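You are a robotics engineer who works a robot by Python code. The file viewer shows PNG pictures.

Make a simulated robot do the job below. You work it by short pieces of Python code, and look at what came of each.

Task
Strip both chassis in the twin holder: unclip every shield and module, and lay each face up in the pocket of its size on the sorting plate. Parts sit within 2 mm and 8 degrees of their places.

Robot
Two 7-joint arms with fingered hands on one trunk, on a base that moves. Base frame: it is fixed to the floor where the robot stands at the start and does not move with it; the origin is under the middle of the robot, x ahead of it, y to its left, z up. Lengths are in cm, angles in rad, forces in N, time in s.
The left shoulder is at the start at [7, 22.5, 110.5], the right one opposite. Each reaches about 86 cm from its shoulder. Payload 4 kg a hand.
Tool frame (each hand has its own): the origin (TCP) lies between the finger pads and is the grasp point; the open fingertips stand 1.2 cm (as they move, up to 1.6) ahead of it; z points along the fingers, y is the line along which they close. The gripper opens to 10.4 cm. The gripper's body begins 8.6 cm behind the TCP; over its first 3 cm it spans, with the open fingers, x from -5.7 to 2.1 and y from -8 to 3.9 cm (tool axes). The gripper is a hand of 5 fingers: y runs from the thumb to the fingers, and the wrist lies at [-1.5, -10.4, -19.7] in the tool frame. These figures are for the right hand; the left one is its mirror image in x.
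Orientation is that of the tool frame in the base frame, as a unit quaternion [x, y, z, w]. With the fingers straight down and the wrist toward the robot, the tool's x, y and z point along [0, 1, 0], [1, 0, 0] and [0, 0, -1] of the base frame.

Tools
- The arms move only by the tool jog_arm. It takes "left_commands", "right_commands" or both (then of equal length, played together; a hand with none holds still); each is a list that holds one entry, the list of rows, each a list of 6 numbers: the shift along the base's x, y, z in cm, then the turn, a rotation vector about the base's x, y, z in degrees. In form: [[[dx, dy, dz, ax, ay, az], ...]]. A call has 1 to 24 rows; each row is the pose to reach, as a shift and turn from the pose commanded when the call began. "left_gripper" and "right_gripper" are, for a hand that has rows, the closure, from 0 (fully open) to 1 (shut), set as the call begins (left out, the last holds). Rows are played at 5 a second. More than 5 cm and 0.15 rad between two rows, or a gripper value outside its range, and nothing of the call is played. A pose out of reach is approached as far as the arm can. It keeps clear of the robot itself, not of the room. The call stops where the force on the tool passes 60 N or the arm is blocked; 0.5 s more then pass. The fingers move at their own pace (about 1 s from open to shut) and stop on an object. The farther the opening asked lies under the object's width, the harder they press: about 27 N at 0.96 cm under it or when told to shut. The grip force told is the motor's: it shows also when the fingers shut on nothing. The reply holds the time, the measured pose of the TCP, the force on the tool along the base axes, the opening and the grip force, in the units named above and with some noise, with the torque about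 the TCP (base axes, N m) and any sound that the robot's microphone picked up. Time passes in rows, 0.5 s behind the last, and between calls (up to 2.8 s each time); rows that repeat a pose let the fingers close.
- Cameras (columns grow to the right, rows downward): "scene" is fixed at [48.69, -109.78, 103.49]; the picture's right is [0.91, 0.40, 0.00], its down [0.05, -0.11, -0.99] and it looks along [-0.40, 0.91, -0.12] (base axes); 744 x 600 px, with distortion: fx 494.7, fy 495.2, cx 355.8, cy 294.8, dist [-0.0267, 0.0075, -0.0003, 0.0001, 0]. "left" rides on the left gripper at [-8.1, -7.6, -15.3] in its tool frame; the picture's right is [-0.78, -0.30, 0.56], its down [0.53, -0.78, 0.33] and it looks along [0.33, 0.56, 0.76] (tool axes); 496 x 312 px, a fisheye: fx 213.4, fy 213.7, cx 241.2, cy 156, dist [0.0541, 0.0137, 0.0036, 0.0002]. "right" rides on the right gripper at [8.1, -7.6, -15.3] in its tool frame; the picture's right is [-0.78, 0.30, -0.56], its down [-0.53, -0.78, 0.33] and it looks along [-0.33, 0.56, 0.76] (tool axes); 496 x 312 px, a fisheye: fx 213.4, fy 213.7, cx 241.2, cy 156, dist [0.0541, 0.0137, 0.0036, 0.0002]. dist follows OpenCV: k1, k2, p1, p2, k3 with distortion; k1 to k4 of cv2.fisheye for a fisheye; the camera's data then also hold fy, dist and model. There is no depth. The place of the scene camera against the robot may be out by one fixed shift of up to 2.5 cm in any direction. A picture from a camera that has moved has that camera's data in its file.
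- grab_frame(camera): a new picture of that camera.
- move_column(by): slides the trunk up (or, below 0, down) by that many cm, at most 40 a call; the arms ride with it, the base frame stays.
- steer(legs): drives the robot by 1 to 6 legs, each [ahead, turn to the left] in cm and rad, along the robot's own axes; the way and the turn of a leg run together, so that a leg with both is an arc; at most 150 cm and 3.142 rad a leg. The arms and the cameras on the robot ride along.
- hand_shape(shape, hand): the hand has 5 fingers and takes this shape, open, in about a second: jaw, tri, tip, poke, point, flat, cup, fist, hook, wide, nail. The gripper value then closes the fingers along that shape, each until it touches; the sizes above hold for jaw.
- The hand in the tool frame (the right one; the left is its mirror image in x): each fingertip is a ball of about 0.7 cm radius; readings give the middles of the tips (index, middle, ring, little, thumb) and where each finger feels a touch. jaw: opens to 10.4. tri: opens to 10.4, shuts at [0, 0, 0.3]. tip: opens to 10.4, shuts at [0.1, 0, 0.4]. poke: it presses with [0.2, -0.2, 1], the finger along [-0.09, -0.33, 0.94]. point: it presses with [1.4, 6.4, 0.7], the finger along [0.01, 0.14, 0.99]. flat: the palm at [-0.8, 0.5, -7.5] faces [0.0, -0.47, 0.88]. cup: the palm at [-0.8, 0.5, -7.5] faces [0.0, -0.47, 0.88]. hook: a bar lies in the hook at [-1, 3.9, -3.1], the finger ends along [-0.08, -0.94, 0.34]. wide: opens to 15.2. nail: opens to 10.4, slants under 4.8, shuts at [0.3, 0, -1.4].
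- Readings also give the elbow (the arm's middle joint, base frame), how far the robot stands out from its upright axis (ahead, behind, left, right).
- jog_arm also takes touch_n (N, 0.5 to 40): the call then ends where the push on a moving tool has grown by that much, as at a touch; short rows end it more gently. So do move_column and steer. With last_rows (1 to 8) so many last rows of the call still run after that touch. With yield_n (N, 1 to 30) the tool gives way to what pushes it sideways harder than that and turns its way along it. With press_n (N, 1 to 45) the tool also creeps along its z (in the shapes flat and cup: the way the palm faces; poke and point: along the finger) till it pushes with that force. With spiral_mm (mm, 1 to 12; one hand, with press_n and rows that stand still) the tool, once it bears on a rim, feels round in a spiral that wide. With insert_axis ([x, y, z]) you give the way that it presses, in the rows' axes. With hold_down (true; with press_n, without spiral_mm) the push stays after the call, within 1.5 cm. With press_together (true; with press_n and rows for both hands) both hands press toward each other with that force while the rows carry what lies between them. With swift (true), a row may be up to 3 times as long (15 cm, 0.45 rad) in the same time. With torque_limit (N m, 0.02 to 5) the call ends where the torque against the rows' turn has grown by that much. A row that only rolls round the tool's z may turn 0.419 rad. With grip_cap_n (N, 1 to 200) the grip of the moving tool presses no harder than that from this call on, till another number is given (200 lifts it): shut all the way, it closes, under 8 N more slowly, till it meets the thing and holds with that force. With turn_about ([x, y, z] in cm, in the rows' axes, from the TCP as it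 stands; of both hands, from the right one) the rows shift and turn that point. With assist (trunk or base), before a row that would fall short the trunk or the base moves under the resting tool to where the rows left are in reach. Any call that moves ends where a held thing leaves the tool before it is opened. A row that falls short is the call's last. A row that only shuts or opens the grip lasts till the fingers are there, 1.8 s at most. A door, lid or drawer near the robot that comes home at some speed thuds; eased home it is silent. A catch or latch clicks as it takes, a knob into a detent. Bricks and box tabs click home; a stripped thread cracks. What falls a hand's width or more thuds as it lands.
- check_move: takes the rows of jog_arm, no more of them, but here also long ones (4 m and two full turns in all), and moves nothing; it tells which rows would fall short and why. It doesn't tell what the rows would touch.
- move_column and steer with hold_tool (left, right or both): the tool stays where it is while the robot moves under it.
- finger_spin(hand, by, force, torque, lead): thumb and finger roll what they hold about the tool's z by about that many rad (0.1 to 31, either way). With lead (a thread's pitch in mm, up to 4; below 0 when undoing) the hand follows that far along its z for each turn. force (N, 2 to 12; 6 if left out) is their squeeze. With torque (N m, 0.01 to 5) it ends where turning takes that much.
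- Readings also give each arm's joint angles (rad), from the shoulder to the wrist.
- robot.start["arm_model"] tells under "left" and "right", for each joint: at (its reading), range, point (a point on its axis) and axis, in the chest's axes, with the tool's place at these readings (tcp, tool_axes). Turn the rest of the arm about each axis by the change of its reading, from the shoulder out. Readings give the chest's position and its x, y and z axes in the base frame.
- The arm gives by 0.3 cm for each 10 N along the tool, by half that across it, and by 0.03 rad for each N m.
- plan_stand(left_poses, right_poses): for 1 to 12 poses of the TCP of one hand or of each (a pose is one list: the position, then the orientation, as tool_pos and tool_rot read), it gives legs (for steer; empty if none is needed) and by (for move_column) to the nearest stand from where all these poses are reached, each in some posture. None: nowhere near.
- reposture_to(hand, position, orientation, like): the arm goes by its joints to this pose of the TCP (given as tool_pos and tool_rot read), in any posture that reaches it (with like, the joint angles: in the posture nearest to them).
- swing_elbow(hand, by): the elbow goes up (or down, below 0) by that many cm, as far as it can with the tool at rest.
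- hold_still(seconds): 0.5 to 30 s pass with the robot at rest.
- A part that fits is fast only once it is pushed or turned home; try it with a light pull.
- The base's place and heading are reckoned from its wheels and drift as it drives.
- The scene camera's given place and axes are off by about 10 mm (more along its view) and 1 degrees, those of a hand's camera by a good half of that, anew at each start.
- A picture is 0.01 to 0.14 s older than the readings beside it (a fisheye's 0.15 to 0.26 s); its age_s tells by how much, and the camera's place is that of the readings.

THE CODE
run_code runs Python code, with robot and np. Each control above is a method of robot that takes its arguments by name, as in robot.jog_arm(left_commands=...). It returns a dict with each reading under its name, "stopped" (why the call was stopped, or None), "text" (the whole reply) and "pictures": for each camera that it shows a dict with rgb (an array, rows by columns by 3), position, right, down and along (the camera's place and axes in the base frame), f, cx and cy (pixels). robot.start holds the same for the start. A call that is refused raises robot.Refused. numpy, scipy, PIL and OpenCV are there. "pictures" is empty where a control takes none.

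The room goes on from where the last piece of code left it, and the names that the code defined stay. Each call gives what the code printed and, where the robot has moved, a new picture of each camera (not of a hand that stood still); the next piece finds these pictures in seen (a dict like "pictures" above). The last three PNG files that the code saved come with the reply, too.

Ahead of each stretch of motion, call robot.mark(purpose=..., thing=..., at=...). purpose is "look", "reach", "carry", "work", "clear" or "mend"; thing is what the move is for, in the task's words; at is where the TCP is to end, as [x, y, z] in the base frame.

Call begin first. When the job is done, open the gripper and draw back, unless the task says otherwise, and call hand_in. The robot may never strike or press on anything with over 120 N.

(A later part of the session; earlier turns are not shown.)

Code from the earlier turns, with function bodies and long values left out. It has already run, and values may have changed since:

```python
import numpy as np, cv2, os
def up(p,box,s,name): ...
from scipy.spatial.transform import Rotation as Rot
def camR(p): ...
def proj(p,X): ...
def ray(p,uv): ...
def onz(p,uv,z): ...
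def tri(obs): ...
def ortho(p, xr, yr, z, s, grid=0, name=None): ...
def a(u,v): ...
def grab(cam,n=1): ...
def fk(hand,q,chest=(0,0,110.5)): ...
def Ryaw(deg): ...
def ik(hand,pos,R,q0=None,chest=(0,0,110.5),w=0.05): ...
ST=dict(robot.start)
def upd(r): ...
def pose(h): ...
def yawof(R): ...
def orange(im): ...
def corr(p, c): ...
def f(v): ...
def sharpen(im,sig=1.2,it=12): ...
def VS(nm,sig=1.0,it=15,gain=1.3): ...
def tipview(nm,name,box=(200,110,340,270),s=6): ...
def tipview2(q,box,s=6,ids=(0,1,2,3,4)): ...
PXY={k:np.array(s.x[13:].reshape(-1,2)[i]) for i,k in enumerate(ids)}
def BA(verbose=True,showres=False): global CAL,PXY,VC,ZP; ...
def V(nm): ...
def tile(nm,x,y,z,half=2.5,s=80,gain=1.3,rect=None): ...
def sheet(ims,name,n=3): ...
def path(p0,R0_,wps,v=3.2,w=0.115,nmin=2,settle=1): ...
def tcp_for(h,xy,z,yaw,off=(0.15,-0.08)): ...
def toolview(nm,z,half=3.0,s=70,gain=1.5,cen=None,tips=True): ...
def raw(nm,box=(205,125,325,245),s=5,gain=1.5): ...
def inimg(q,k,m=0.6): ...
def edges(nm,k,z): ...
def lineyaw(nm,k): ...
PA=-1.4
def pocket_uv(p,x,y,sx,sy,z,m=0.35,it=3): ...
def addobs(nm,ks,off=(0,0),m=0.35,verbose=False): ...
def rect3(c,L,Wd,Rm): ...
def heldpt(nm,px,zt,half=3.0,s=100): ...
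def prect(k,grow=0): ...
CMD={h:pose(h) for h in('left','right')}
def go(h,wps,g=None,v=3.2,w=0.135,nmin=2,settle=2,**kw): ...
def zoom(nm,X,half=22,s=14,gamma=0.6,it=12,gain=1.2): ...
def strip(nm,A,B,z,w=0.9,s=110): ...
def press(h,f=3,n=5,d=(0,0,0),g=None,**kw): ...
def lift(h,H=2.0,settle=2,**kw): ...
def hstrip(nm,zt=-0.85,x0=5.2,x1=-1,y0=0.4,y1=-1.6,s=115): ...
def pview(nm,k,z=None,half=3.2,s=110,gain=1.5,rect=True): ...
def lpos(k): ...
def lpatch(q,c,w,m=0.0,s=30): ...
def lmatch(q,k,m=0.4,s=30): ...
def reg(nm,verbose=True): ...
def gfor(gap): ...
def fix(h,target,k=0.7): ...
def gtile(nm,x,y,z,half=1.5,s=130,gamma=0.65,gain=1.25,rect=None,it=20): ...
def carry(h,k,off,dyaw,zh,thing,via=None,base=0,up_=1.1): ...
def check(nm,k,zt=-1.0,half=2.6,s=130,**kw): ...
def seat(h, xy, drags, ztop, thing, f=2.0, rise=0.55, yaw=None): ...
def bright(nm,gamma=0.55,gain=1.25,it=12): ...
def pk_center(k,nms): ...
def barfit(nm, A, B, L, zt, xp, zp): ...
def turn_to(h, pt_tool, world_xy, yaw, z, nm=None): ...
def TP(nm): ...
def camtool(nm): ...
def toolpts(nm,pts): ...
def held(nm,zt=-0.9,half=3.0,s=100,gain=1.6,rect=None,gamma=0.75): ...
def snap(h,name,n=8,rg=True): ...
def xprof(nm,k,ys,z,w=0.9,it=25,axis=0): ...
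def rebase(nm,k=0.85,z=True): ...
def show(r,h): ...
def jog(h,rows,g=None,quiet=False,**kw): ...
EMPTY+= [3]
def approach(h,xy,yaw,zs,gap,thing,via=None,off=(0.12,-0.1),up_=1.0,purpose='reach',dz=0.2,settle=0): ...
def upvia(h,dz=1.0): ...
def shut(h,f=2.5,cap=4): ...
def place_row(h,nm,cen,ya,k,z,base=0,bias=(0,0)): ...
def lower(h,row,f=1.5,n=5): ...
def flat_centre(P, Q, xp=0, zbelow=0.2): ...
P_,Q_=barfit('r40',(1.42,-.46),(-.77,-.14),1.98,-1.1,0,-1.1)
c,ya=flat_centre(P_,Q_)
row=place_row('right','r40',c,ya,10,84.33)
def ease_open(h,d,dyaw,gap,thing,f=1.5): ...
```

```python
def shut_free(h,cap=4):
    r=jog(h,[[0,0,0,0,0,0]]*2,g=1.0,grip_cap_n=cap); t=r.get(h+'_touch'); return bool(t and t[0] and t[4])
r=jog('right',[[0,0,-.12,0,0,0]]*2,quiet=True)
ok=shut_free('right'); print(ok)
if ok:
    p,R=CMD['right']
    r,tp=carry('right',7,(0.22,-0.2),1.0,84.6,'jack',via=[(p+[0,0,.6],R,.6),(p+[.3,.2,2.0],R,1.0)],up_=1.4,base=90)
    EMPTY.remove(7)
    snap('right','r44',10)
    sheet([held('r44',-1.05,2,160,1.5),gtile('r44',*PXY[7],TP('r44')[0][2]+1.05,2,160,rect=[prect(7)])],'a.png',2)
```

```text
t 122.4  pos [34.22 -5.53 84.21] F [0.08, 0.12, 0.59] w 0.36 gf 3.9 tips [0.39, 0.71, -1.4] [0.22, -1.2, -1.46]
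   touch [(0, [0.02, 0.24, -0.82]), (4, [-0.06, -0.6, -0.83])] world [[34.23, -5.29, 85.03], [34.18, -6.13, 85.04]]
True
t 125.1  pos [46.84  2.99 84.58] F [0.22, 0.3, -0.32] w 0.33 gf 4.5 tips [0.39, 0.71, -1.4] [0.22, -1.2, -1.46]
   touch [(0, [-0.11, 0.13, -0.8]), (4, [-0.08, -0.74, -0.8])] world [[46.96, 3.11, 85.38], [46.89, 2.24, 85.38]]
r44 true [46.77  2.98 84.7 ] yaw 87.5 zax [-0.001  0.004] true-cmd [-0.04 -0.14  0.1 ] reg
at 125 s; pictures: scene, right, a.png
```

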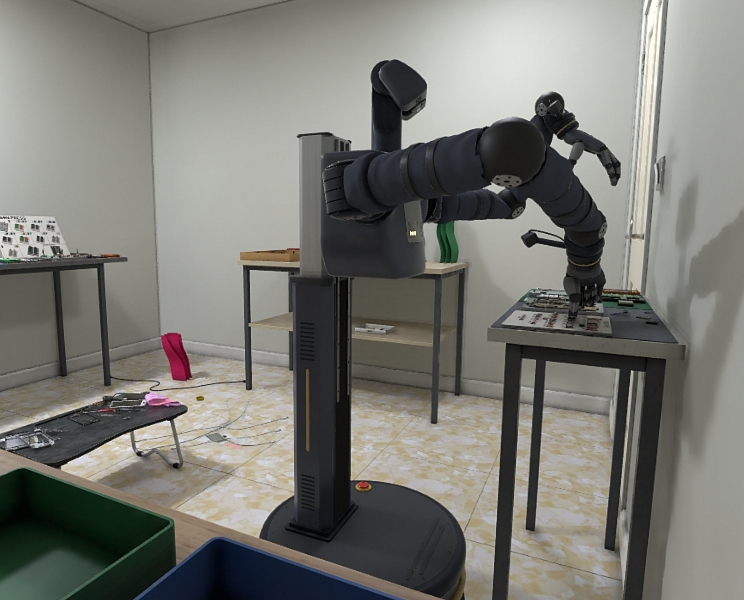

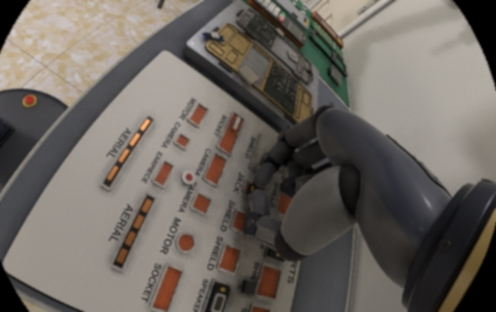

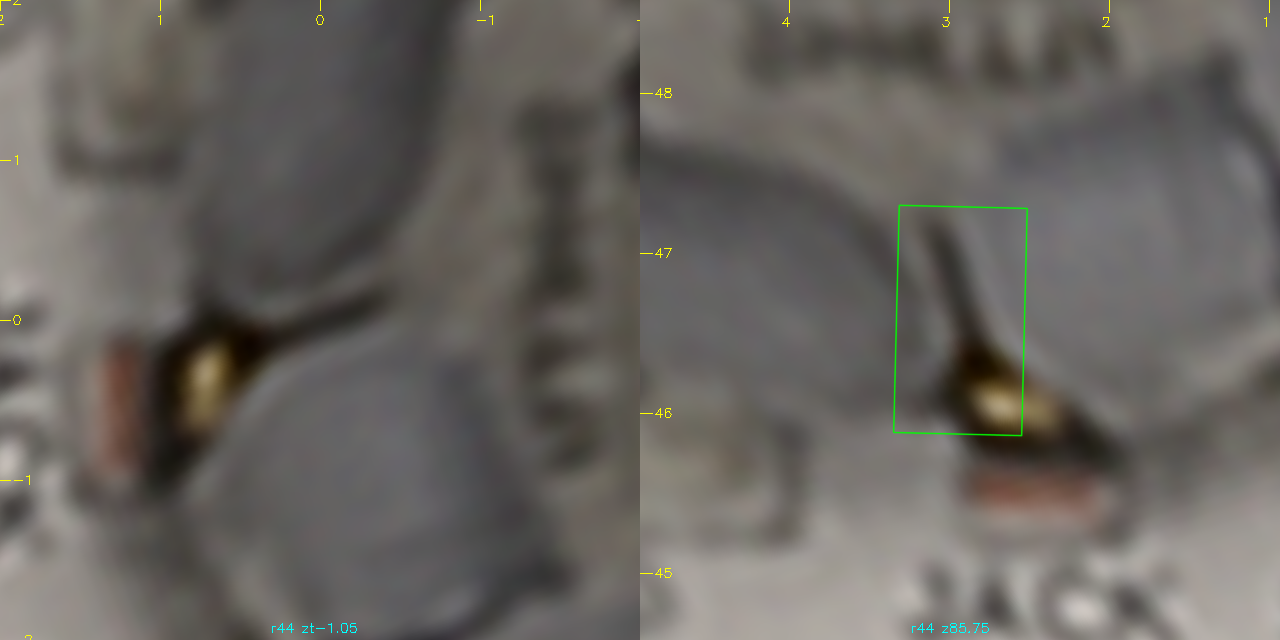

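```python
row=place_row('right','r44',np.array([.25,-.31,-.85]),3.5,7,84.35,base=90)
r=lower('right',row)
snap('right','r45',12)
sheet([held('r45',-1.05,2,160,1.6),gtile('r45',*PXY[7],85.28,2,160,rect=[prect(7)],gain=1.4)],'a.png',2)
```

```text
row [ 0.09  0.25 -0.35  0.    0.   -2.43]
t 127.0  pos [46.95  3.3  84.25] F [0.19, -0.03, 1.63] w 0.32 gf 4.0 tips [0.39, 0.71, -1.4] [0.22, -1.2, -1.46]
   touch [(0, [0.22, 0.2, -0.8]), (4, [-0.01, -0.73, -0.92])] world [[46.75, 3.51, 85.05], [46.9, 2.57, 85.17]]
r45 true [46.83  3.27 84.25] yaw 85.3 zax [-0.002  0.003] true-cmd [-0.07 -0.1   0.05] reg
at 127 s; pictures: scene, right, a.png
```

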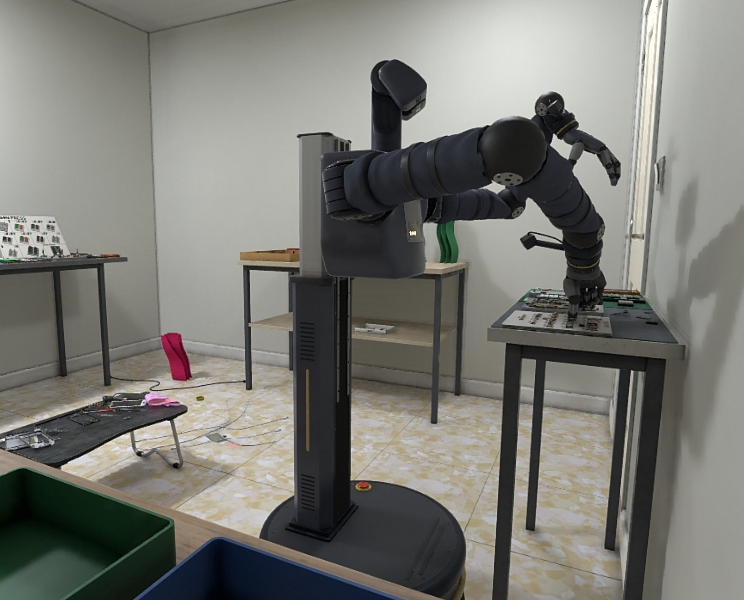

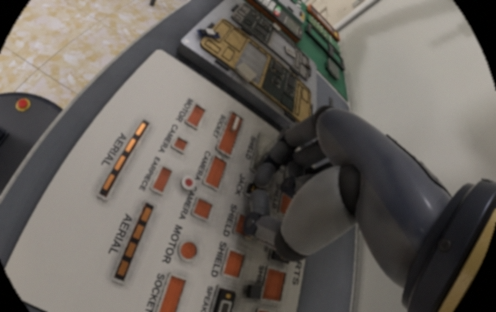

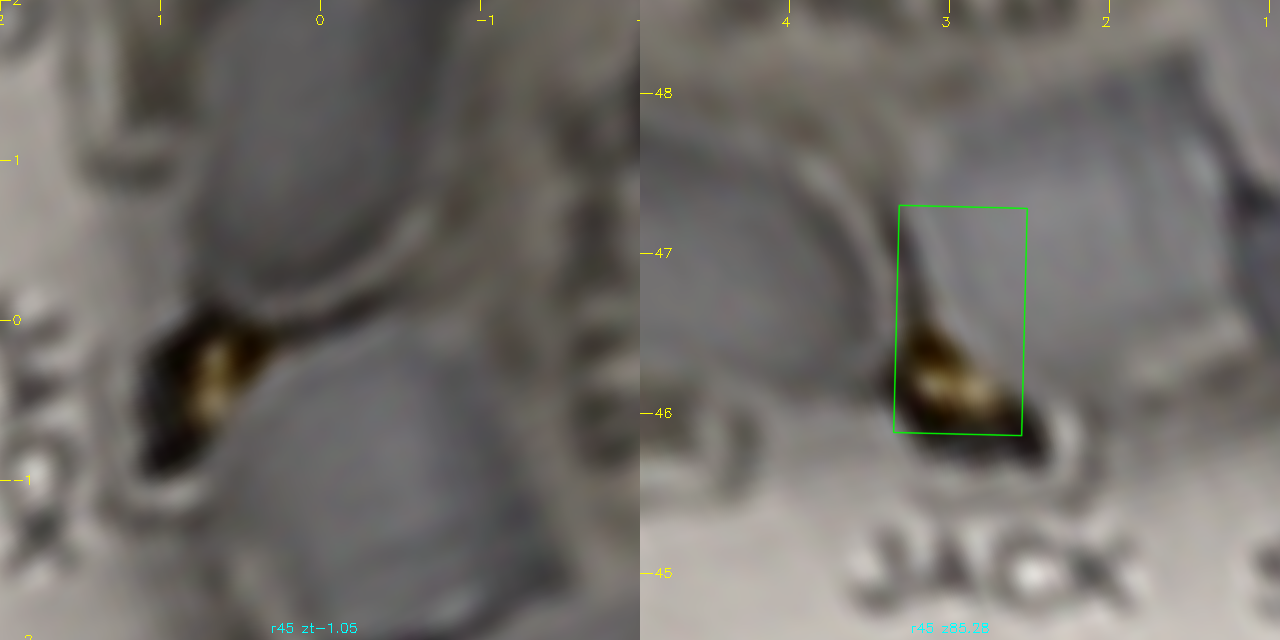

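```python
r=ease_open('right',(0,0),0,1.5,'jack')
snap('right','r46',12)
sheet([gtile('r46',*PXY[7],85.2,1.6,160,rect=[prect(7)],gain=1.4),gtile('r46',*PXY[7],85.2,1.6,160,gain=1.4),gtile('r46',41.3,1.15,85.1,1.6,160)],'a.png',3)
```

```text
t 128.4  pos [46.99  3.21 84.13] F [-0.14, -1.24, 0.84] w 1.17 gf 0.1 tips [0.32, 1.1, -1.37] [0.18, -1.53, -1.56]
   touch [(0, [0.6, 1.37, -0.69])] world [[46.51, 4.62, 84.83]]
r46 true [46.83  3.16 84.22] yaw 85.3 zax [0.    0.005] true-cmd [-0.08 -0.21  0.01] reg
at 129 s; pictures: scene, right, a.png
```

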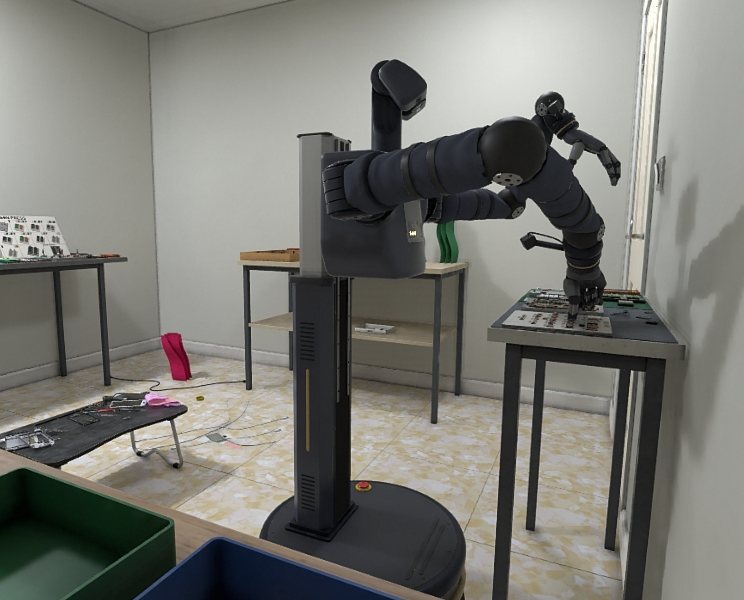

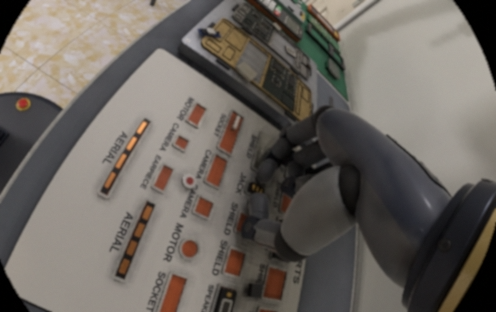

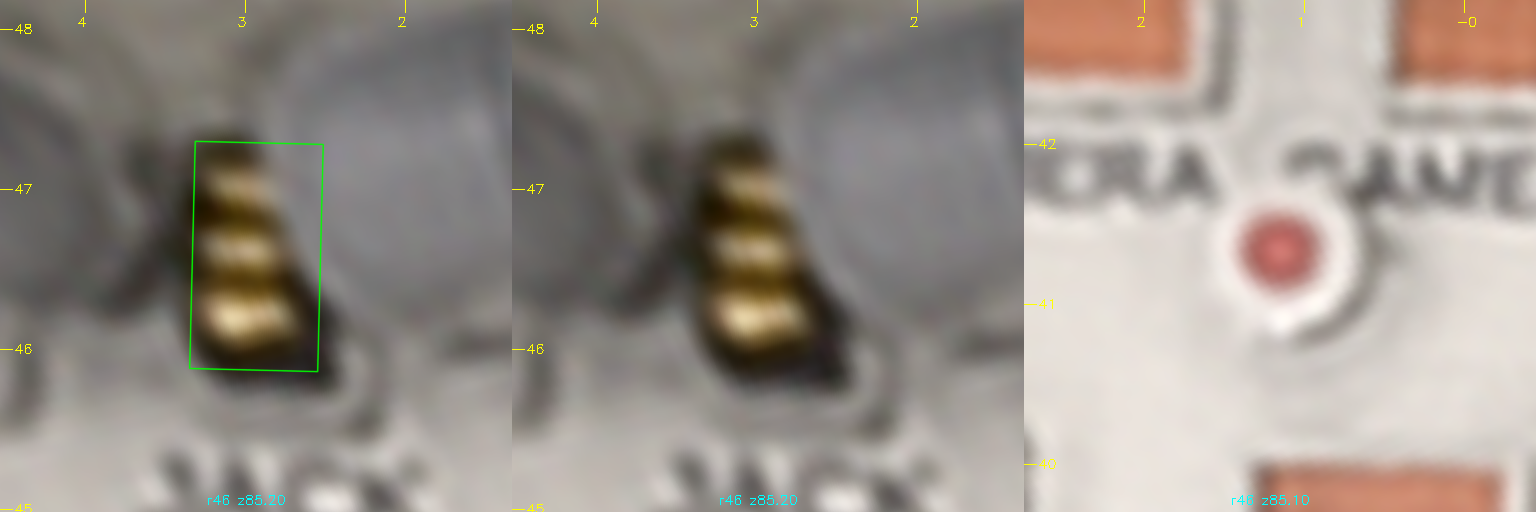

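```python
rebase('r45',0.8,z=False)
p,R=CMD['right']
r=approach('right',(41.33,1.15),85,84.79,1.8,'coin motor',via=[upvia('right',1.2)],off=(0.1,-0.15),up_=1.1)
r=press('right',2,5)
snap('right','r47')
sheet([held('r47',-1.0,2,160,1.3),gtile('r47',*PXY[7],85.2,2,160,rect=[prect(7)],gain=1.4)],'a.png',2)
```

```text
t 131.4  pos [41.58  1.27 83.95] F [-0.05, 0.04, 0.54] w 1.63 gf 0.1 tips [0.3, 1.52, -1.44] [0.2, -1.52, -1.52]
   touch [(0, [0.6, 1.38, -0.71])] world [[41.1, 2.7, 84.66]]
r47 true [41.39  1.04 84.08] yaw 84.7 zax [ 0.004 -0.004] true-cmd [-0.05 -0.25  0.13] reg
at 131 s; pictures: scene, right, a.png
```

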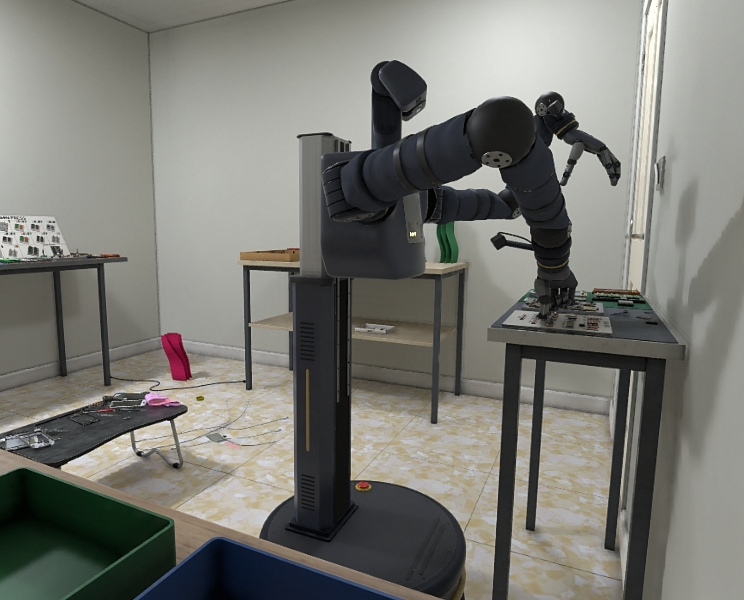

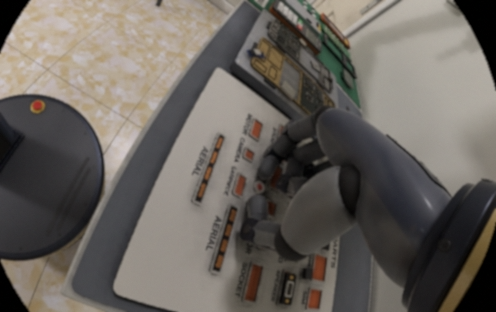

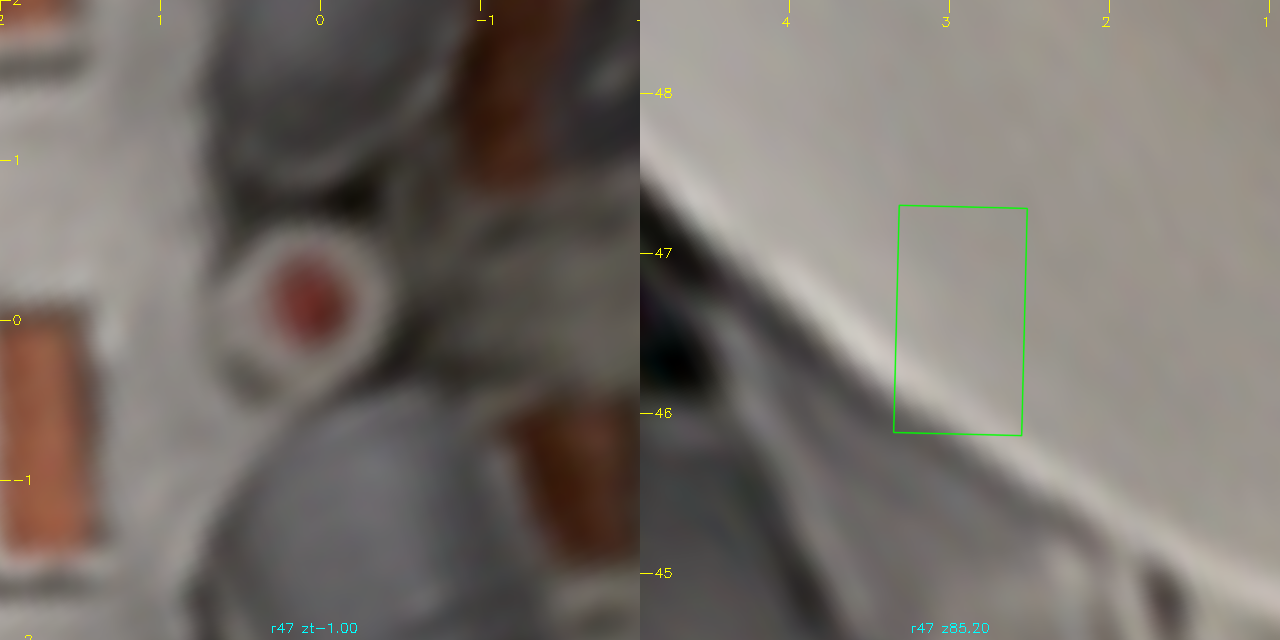

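```python
rebase('r47',0.6,z=False)
r=press('right',2,3,d=(0.08,0.2,0),g=1.0,grip_cap_n=4); t=r.get('right_touch'); ok=bool(t and t[0] and t[4]); print(ok)
if ok:
    p,R=CMD['right']
    r,tp=carry('right',14,(0.1,-0.25),0,84.6,'coin motor',via=[(p+[0,0,.6],R,.6)],up_=1.0,base=86.4)
    EMPTY.remove(14)
    snap('right','r48',10)
    sheet([held('r48',-1.05,2,160,1.5),gtile('r48',*PXY[14],TP('r48')[0][2]+1.05,2,160,rect=[prect(14)])],'a.png',2)
```

```text
t 132.5  pos [41.45  1.45 84.03] F [0.29, 1.56, 2.14] w 0.65 gf 4.0 tips [0.42, 0.82, -1.31] [0.29, -1.17, -1.61]
   touch [(0, [0.21, 0.31, -0.98]), (4, [0.19, -0.73, -1.04])] world [[41.26, 1.78, 85.01], [41.19, 0.74, 85.07]]
True
t 134.3  pos [43.1  -2.75 84.62] F [0.25, 0.43, 0.11] w 0.47 gf 4.0 tips [0.41, 0.84, -1.31] [0.33, -1.16, -1.54]
   touch [(0, [0.13, 0.32, -0.73]), (4, [0.11, -0.67, -0.78])] world [[43.0, -2.42, 85.35], [42.93, -3.41, 85.4]]
r48 true [42.93 -2.9  84.69] yaw 84.8 zax [0.001 0.003] true-cmd [-0.07 -0.21  0.09] reg
at 134 s; pictures: scene, right, a.png
```

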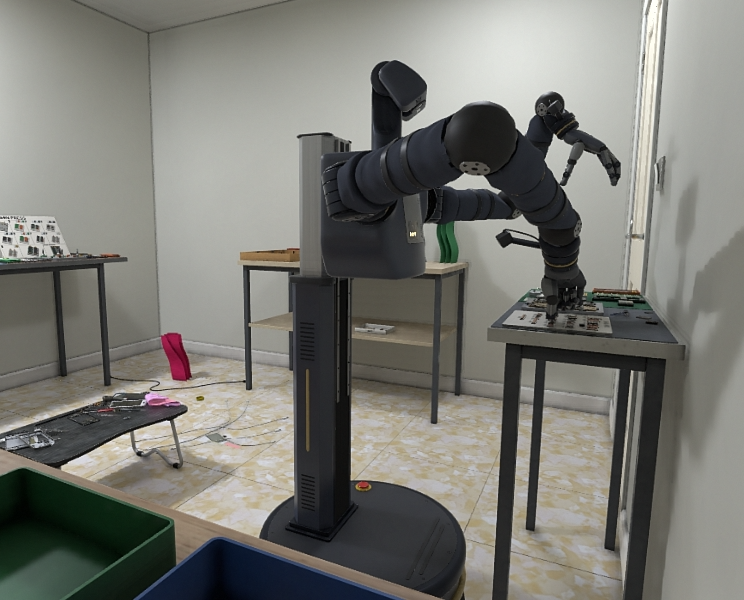

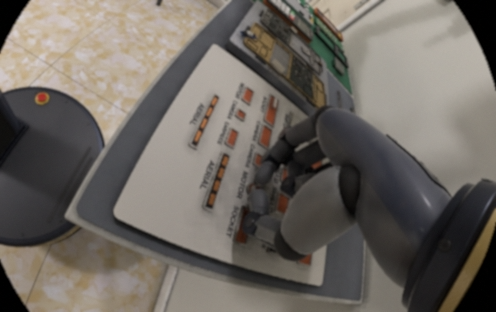

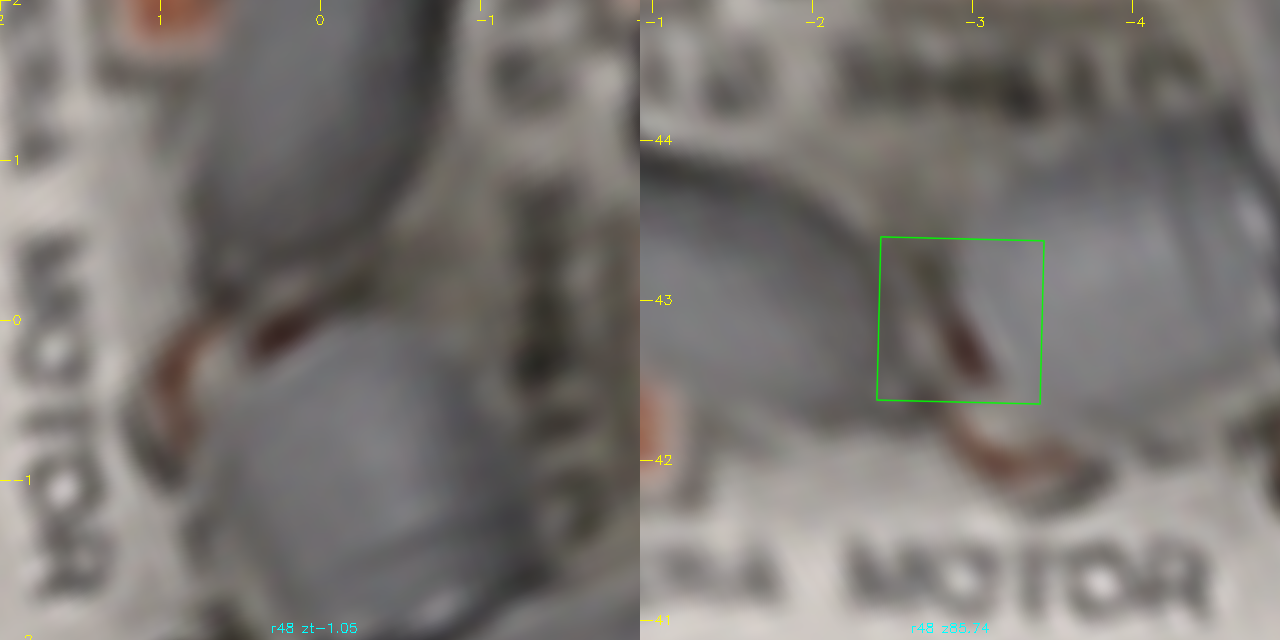

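```python
row=place_row('right','r48',np.array([.13,-.21,-.85]),0,14,84.33,base=yawof(TP('r48')[1])-PA)
r=lower('right',row)
snap('right','r49',12)
sheet([held('r49',-1.05,2,160,1.6),gtile('r49',*PXY[14],85.25,2,160,rect=[prect(14)],gain=1.4)],'a.png',2)
```

```text
row [ 0.1   0.17 -0.36  0.    0.    0.  ]
t 136.1  pos [43.14 -2.43 84.36] F [-0.23, 0.0, 0.92] w 0.49 gf 3.8 tips [0.35, 0.8, -1.45] [0.2, -1.14, -1.49]
   touch [(0, [0.1, 0.25, -0.75]), (4, [0.15, -0.75, -0.83])] world [[43.06, -2.18, 85.11], [42.92, -3.17, 85.19]]
r49 true [43.11 -2.64 84.25] yaw 84.8 zax [0.    0.002] true-cmd [ 0.01 -0.13 -0.06] reg
at 136 s; pictures: scene, right, a.png
```

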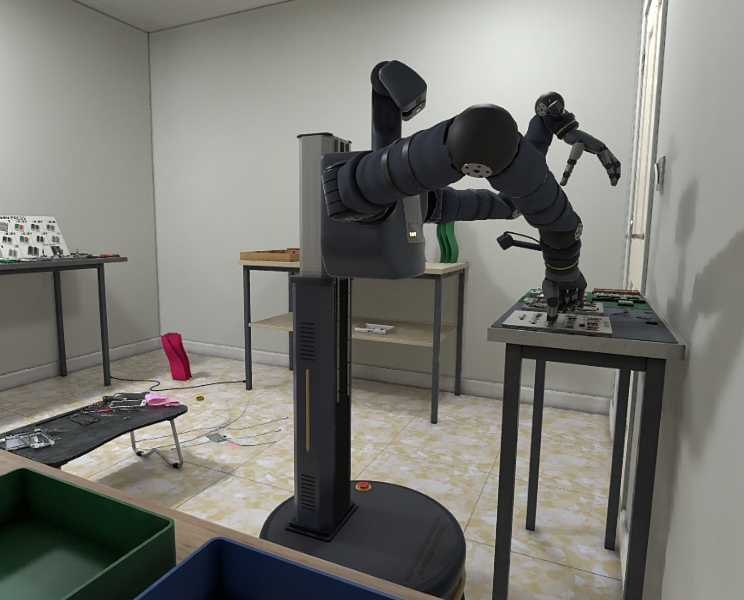

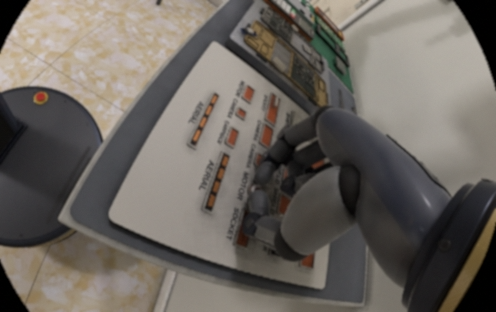

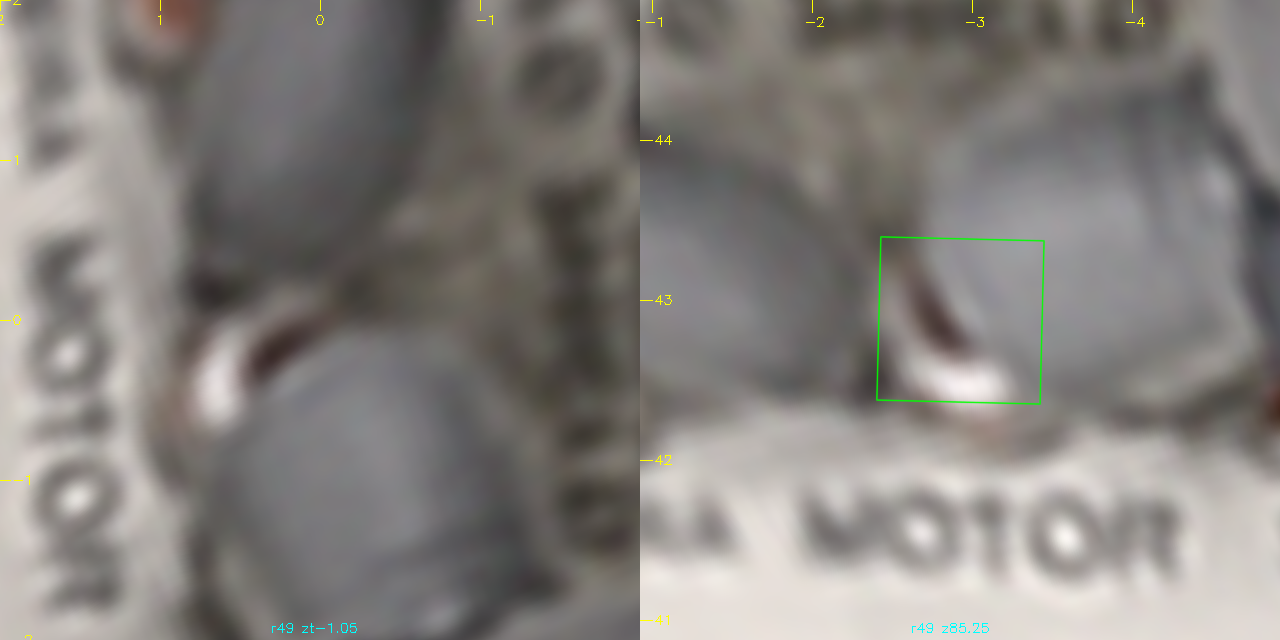

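```python
r=ease_open('right',(-.03,-.07),0,1.7,'coin motor')
snap('right','r50',12)
sheet([gtile('r50',*PXY[14],85.1,1.6,160,rect=[prect(14)],gain=1.4),gtile('r50',*PXY[14],85.1,1.6,160,gain=1.4)],'a.png',2)
```

```text
t 138.5  pos [43.27 -2.45 84.08] F [-0.44, 1.69, 1.21] w 1.44 gf 0.1 tips [0.4, 1.36, -1.35] [0.22, -1.56, -1.6]
   touch [(4, [0.13, -1.8, -0.72])] world [[42.98, -4.23, 84.79]]
r50 true [43.13 -2.76 84.11] yaw 84.7 zax [-0.001  0.003] true-cmd [ 0.06 -0.18 -0.09] reg
at 139 s; pictures: scene, right, a.png
```

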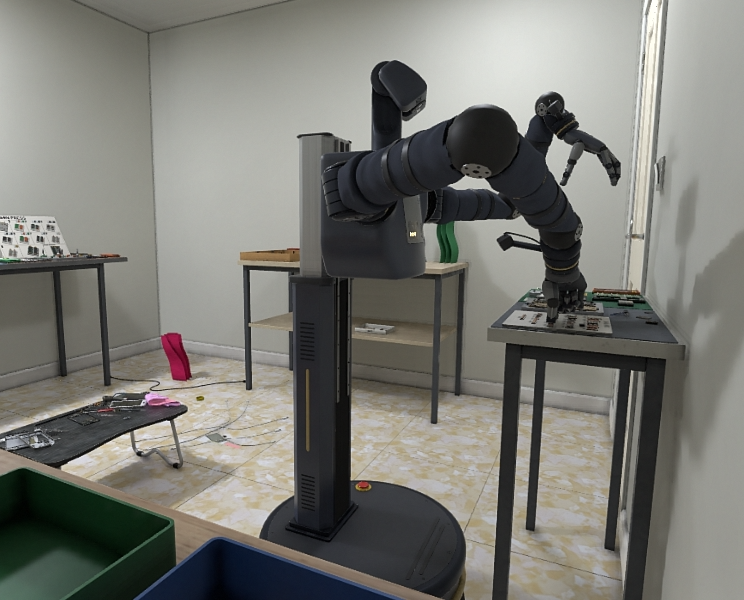

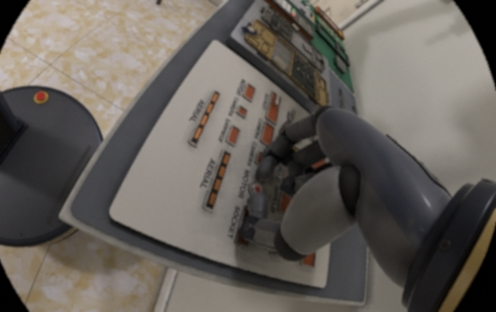

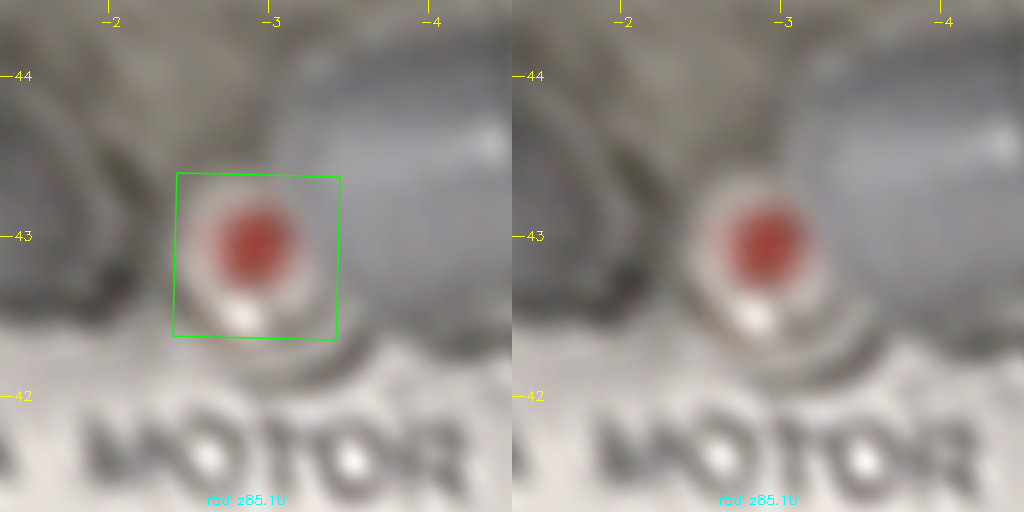

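```python
sheet([ortho(bright(n,0.6,1.3),(58,70),(-2,14),84.2,30,1) for n in('r39','r9','R0')],'a.png',3)
L0v=V('L0'); 
up(bright('L0'),(60,105,140,170),8,'b.png'); up(bright('r2',.8,1),(440,25,496,70),10,'c.png')
```

```text
at 139 s; pictures: a.png, b.png, c.png
```

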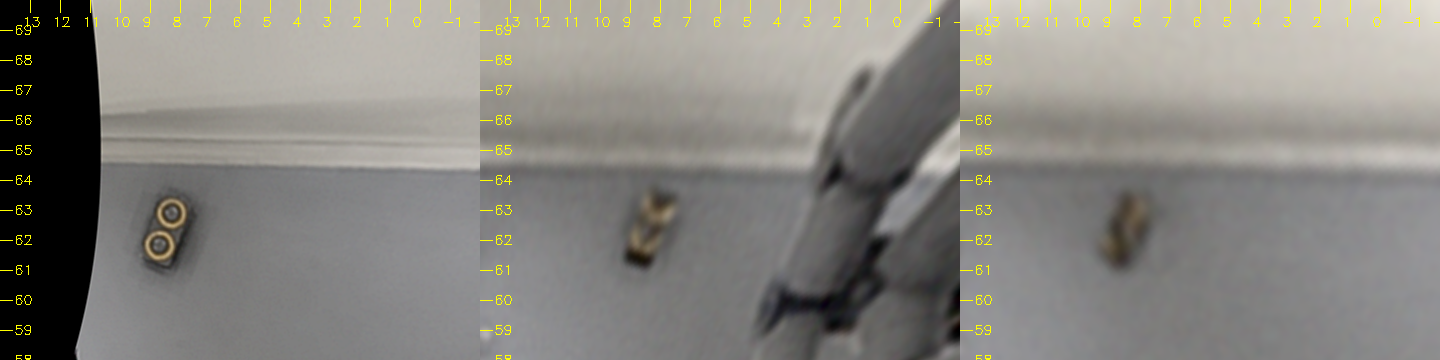

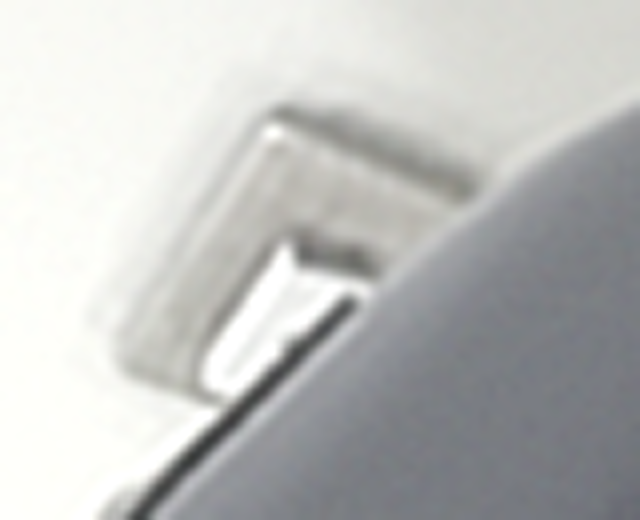

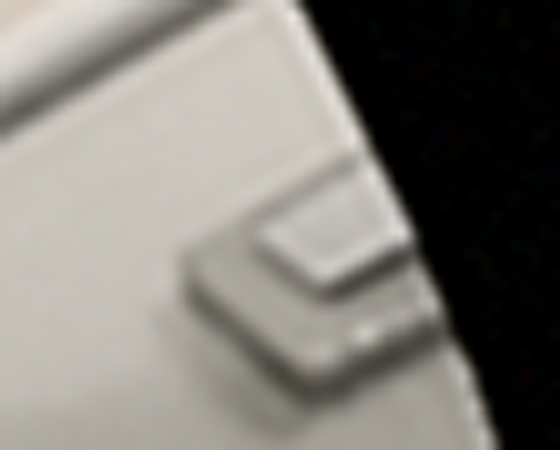

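```python
def hline(nm,uvs):
    q=V(nm); ds=[ray(q,uv)[:2] for uv in uvs]; ds=[d/np.linalg.norm(d) for d in ds]; print(nm,[round(np.degrees(np.arctan2(d[1],d[0])),1) for d in ds]); return q['position'][:2],np.mean(ds,0)
o1,d1=hline('L0',[(60+280/8-.5,105+105/8-.5),(60+470/8-.5,105+180/8-.5)]); o2,d2=hline('r2',[(440+320/10-.5,25+408/10-.5),(440+440/10-.5,25+345/10-.5)])
t=np.linalg.solve(np.c_[d1,-d2],o2-o1); print(o1+t[0]*d1)
def Rroll(yaw,phi,pitch=0): return Ryaw(yaw)@Rot.from_euler('x',pitch,degrees=True).as_matrix()@Rot.from_euler('y',-phi,degrees=True).as_matrix()
HT=np.array([-.05,-.2,-.85])
q=ST['right_joint angles']
for yaw,phi,P in((99,-20,(48.7,-4.4,85)),(95,20,(48.5,-3,86.5)),(90,55,(48.5,-2.5,85.6)),(90,60,(48.5,-2.5,85.6)),(75,55,(48.5,-2.5,85.6))):
    R=Rroll(yaw,phi); tp=np.array(P)-R@HT; q,e=ik('right',tp,R,q); pts=fk('right',q)[2]
    print(yaw,phi,'e %.2f'%e,q.round(2),'elbow',pts[3].round(0),'wrist',pts[5].round(1),'cam',(tp+R@np.array([8.2,-7.9,-13.7])).round(1),(tp+R@np.array([8.1,-7.6,-15.3])).round(1))
```

```text
L0 [np.float64(41.6), np.float64(41.2)]
r2 [np.float64(60.8), np.float64(60.8)]
[67.55839517 46.75388494]
99 -20 e 0.00 [ 1.52  0.47 -1.75  1.35  2.3  -1.22 -0.94] elbow [ 37. -36. 109.] wrist [ 58.  -13.3 102.2] cam [ 46.6 -12.5  99.9] [ 47.2 -12.1 101.4]
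95 20 e 0.00 [ 1.49  0.71 -1.66  1.97  1.43 -0.74 -0.49] elbow [ 33. -42. 108.] wrist [ 44.3 -13.7 104.7] cam [ 37.1 -11.7  95.8] [ 36.6 -11.5  97.3]
90 55 e 0.00 [ 1.    0.74 -1.44  2.25  0.21 -0.87 -0.14] elbow [ 29. -43.  97.] wrist [ 33.9 -12.7  97.6] cam [ 33.2 -10.2  86.2] [32.  -9.9 87.2]
90 60 e 0.00 [ 0.95  0.74 -1.44  2.25  0.07 -0.86 -0.13] elbow [ 28. -43.  96.] wrist [ 32.9 -12.7  96.3] cam [ 33.2 -10.2  84.9] [31.9 -9.9 85.8]
75 55 e 0.00 [ 0.91  0.59 -1.39  2.25  0.04 -1.23  0.  ] elbow [ 30. -39.  93.] wrist [31.7 -8.6 97.6] cam [31.8 -6.  86.2] [30.6 -5.4 87.2]
at 139 s; pictures: none, as the robot has not moved
```

```python
rebase('r49',0.8,z=False)
def at(P,R,ht=HT): return np.array(P,float)-R@ht
Rp=Rroll(99,-25); Pp=np.array([48.68,-4.41,85.15]); tp=at(Pp,Rp)
robot.mark(purpose='reach',thing='camera module',at=[float(x) for x in tp])
r=go('right',[upvia('right',1.4),(at(Pp+[0,0,1.2],Rp),Rp),(tp,Rp,0.6)],g=gfor(1.7))
print(r['stands out'])
snap('right','r51',12)
print('hinge',toolpts('r51',[HT]))
sheet([gtile('r51',48.5,-4.4,85.2,2,150,gain=1.4),gtile('r51',*PXY[14],85.1,1.5,200,rect=[prect(14)]),gtile('r51',*PXY[7],85.2,1.5,200,rect=[prect(7)]),gtile('r51',*PXY[10],85.18,2,150,rect=[prect(10)])],'a.png',2)
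```

```text
t 140.8  pos [48.29 -4.1  84.34] F [0.01, -0.4, 0.0] w 1.58 gf 0.0 tips [0.33, 1.54, -1.42] [0.15, -1.63, -1.44]
[65.7, 27.0, 57.1, 41.5]
r51 true [48.19 -4.34 84.4 ] yaw 98.9 zax [-0.422 -0.062] true-cmd [-0.06 -0.07 -0.  ] reg
hinge [array([48.62, -4.48, 85.15])]
at 141 s; pictures: scene, right, a.png
```

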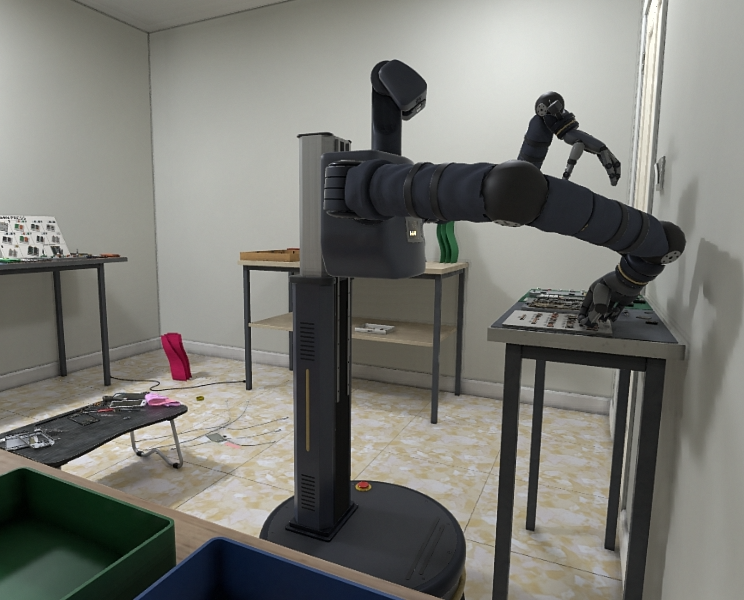

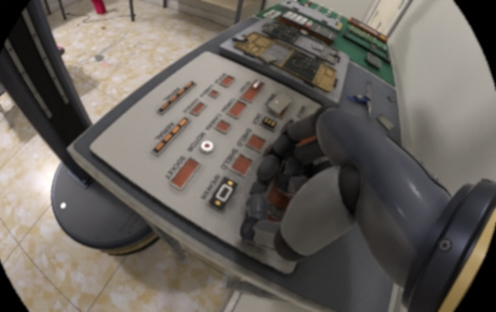

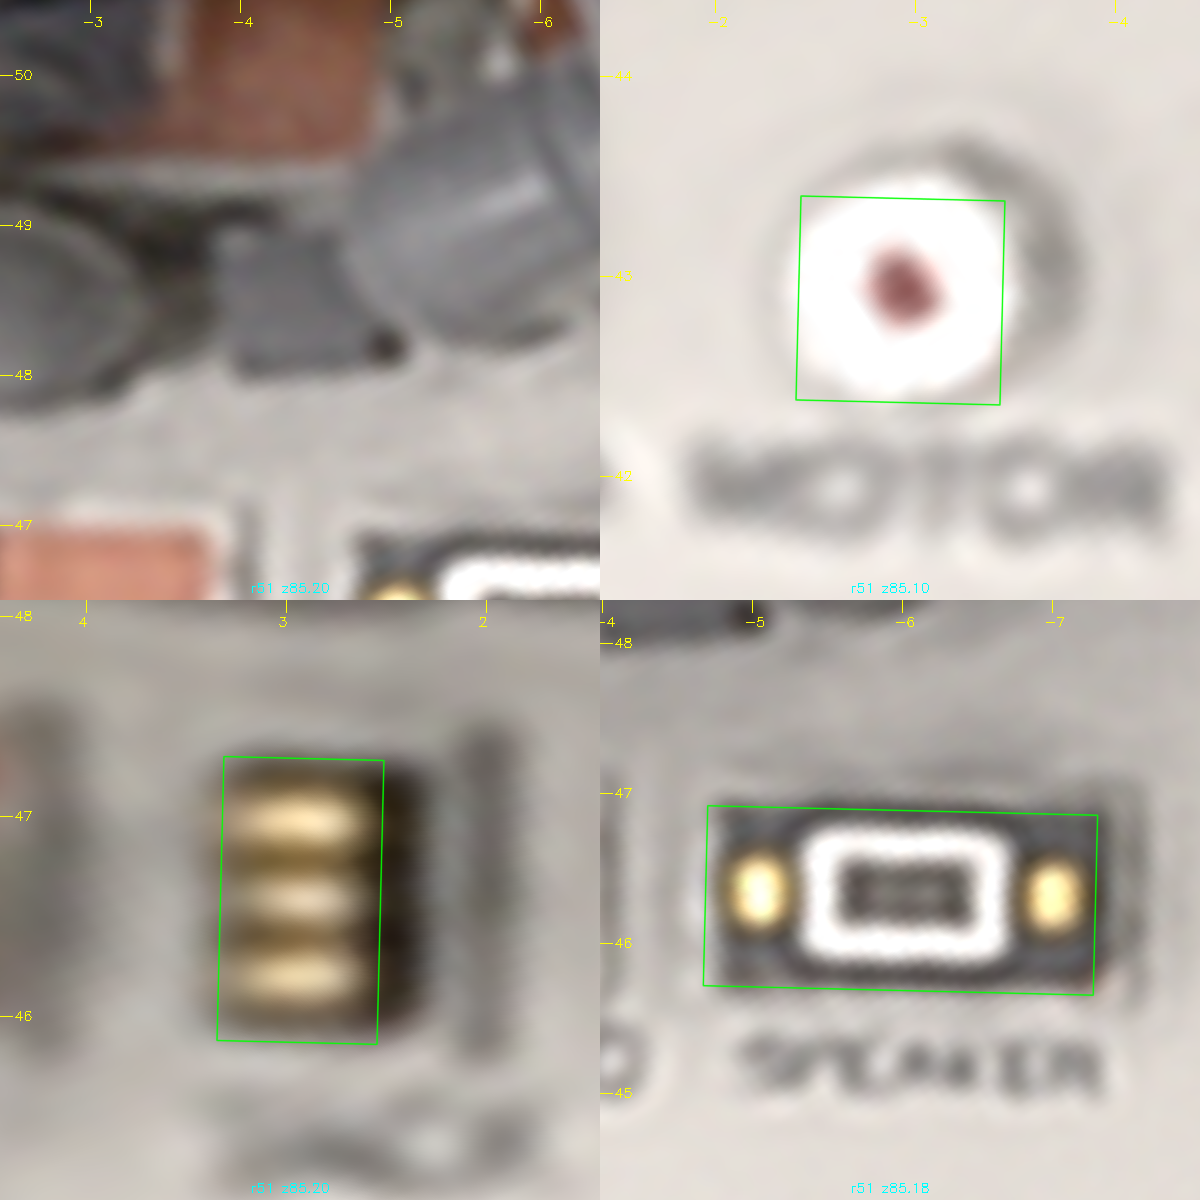

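```python
r=jog('right',[[.07,.07,-.2,0,0,0]]*2)
ok=shut_free('right'); print(ok)
snap('right','r52',8)
sheet([gtile('r52',48.5,-4.4,85.2,2,150,gain=1.4),held('r52',-1.05,2,150,1.7)],'a.png',2)
```

```text
t 141.4  pos [48.45 -4.14 84.22] F [-0.3, -0.6, 1.2] w 1.58 gf 0.1 tips [0.33, 1.54, -1.42] [0.31, -1.58, -1.44]
   touch [(4, [-0.31, -1.62, -0.95])] world [[49.38, -5.63, 84.94]]
t 142.8  pos [48.47 -4.12 84.25] F [0.2, 0.22, 0.84] w 0.49 gf 3.1 tips [0.47, 0.81, -1.24] [0.22, -1.22, -1.49]
   touch [(0, [0.01, 0.33, -0.77]), (4, [-0.1, -0.69, -0.92])] world [[48.73, -3.75, 84.95], [49.05, -4.73, 85.04]]
True
r52 true [48.26 -4.32 84.3 ] yaw 98.9 zax [-0.421 -0.063] true-cmd [-0.06 -0.12  0.09] reg
at 143 s; pictures: scene, right, a.png
```

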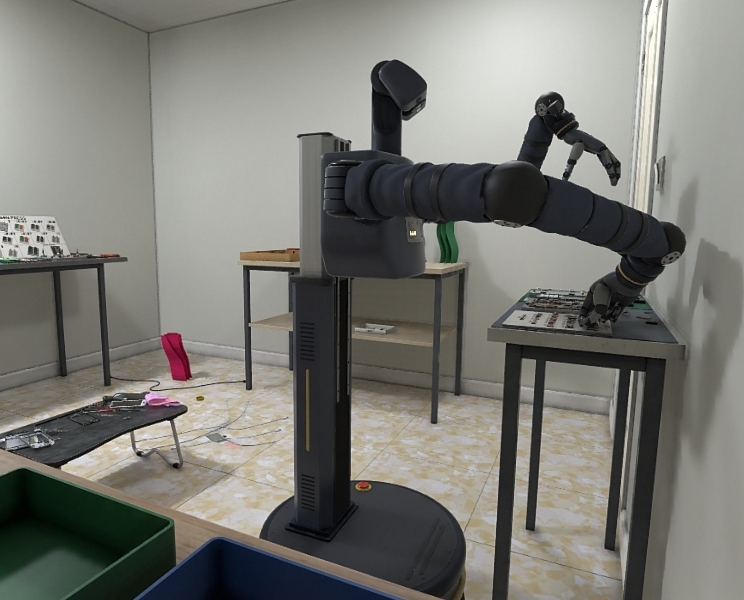

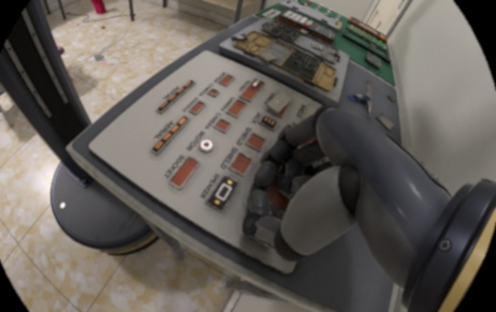

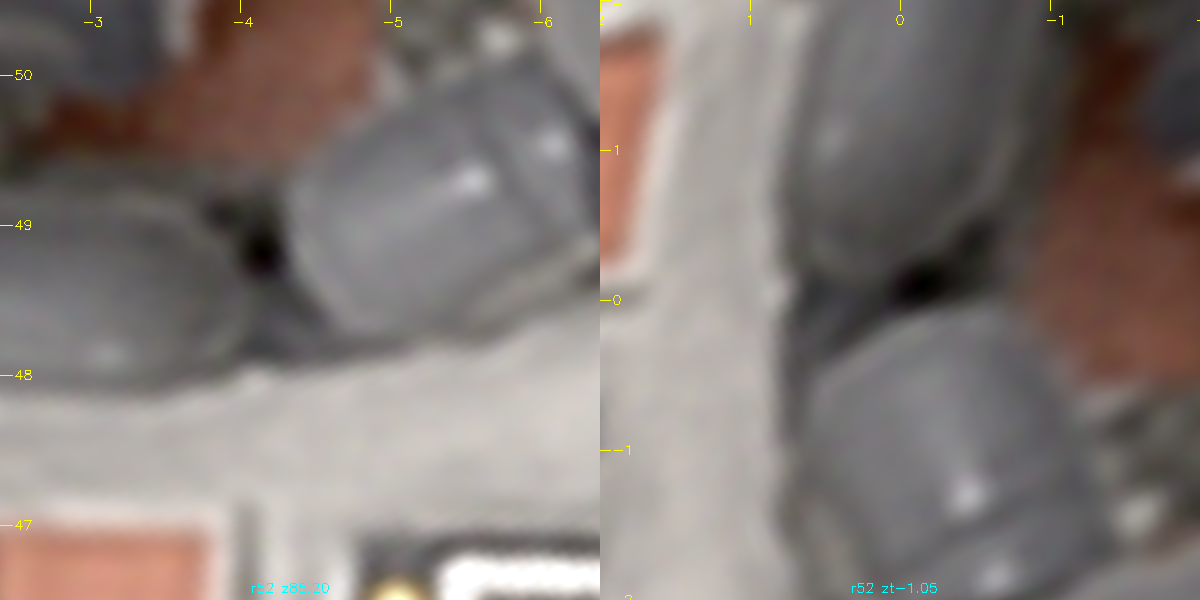

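```python
p,R=CMD['right']; R55=Rroll(99,55); Ps=np.array([48.75,-3.5,86.05])
wps=[(p+[-.05,0,.7],R,.7),(at([48.7,-4.2,86.5],Rroll(99,-10)),Rroll(99,-10)),(at([48.7,-3.7,86.6],Rroll(99,45)),Rroll(99,45)),(at(Ps,R55),R55,0.5)]
rows=path(p,R,wps,3.2,0.125,2,2); print(len(rows))
print(robot.check_move(right_commands=[rows])['text'])
robot.mark(purpose='work',thing='camera module',at=[float(x) for x in at(Ps,R55)])
r=jog('right',rows)
snap('right','r53',12,rg=False); print('hinge',toolpts('r53',[HT]),ST['right_joint angles'])
sheet([held('r53',-1.05,2,150,1.5),raw('r53')],'a.png',2)
s=grab('scene',4); up(s,(480,270,660,360),6,'b.png')
```

```text
16
every row is in reach
right fingertips at the last pose, as now bent (base frame): [[48.1, -2.5, 85.9], [45.7, -4.0, 89.2], [46.1, -4.3, 90.9], [46.3, -4.3, 92.2], [48.3, -4.5, 86.2]]
t 146.3  pos [49.33 -3.31 85.4 ] F [0.14, -0.18, 0.32] w 0.47 gf 2.8 tips [0.47, 0.81, -1.24] [0.22, -1.22, -1.49]
   touch [(0, [0.05, 0.26, -0.83]), (4, [-0.12, -0.65, -0.77])] world [[48.59, -3.16, 85.83], [48.88, -4.04, 85.94]]
r53 true [49.34 -3.23 85.47] yaw 98.9 zax [0.81  0.125] true-cmd [-0.04 -0.03 -0.05] NO REG
hinge [array([48.71, -3.53, 86.  ])] [1.307, 0.838, -1.73, 2.217, 0.272, -0.583, -0.061]
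at 146 s; pictures: scene, right, a.png, b.png
```

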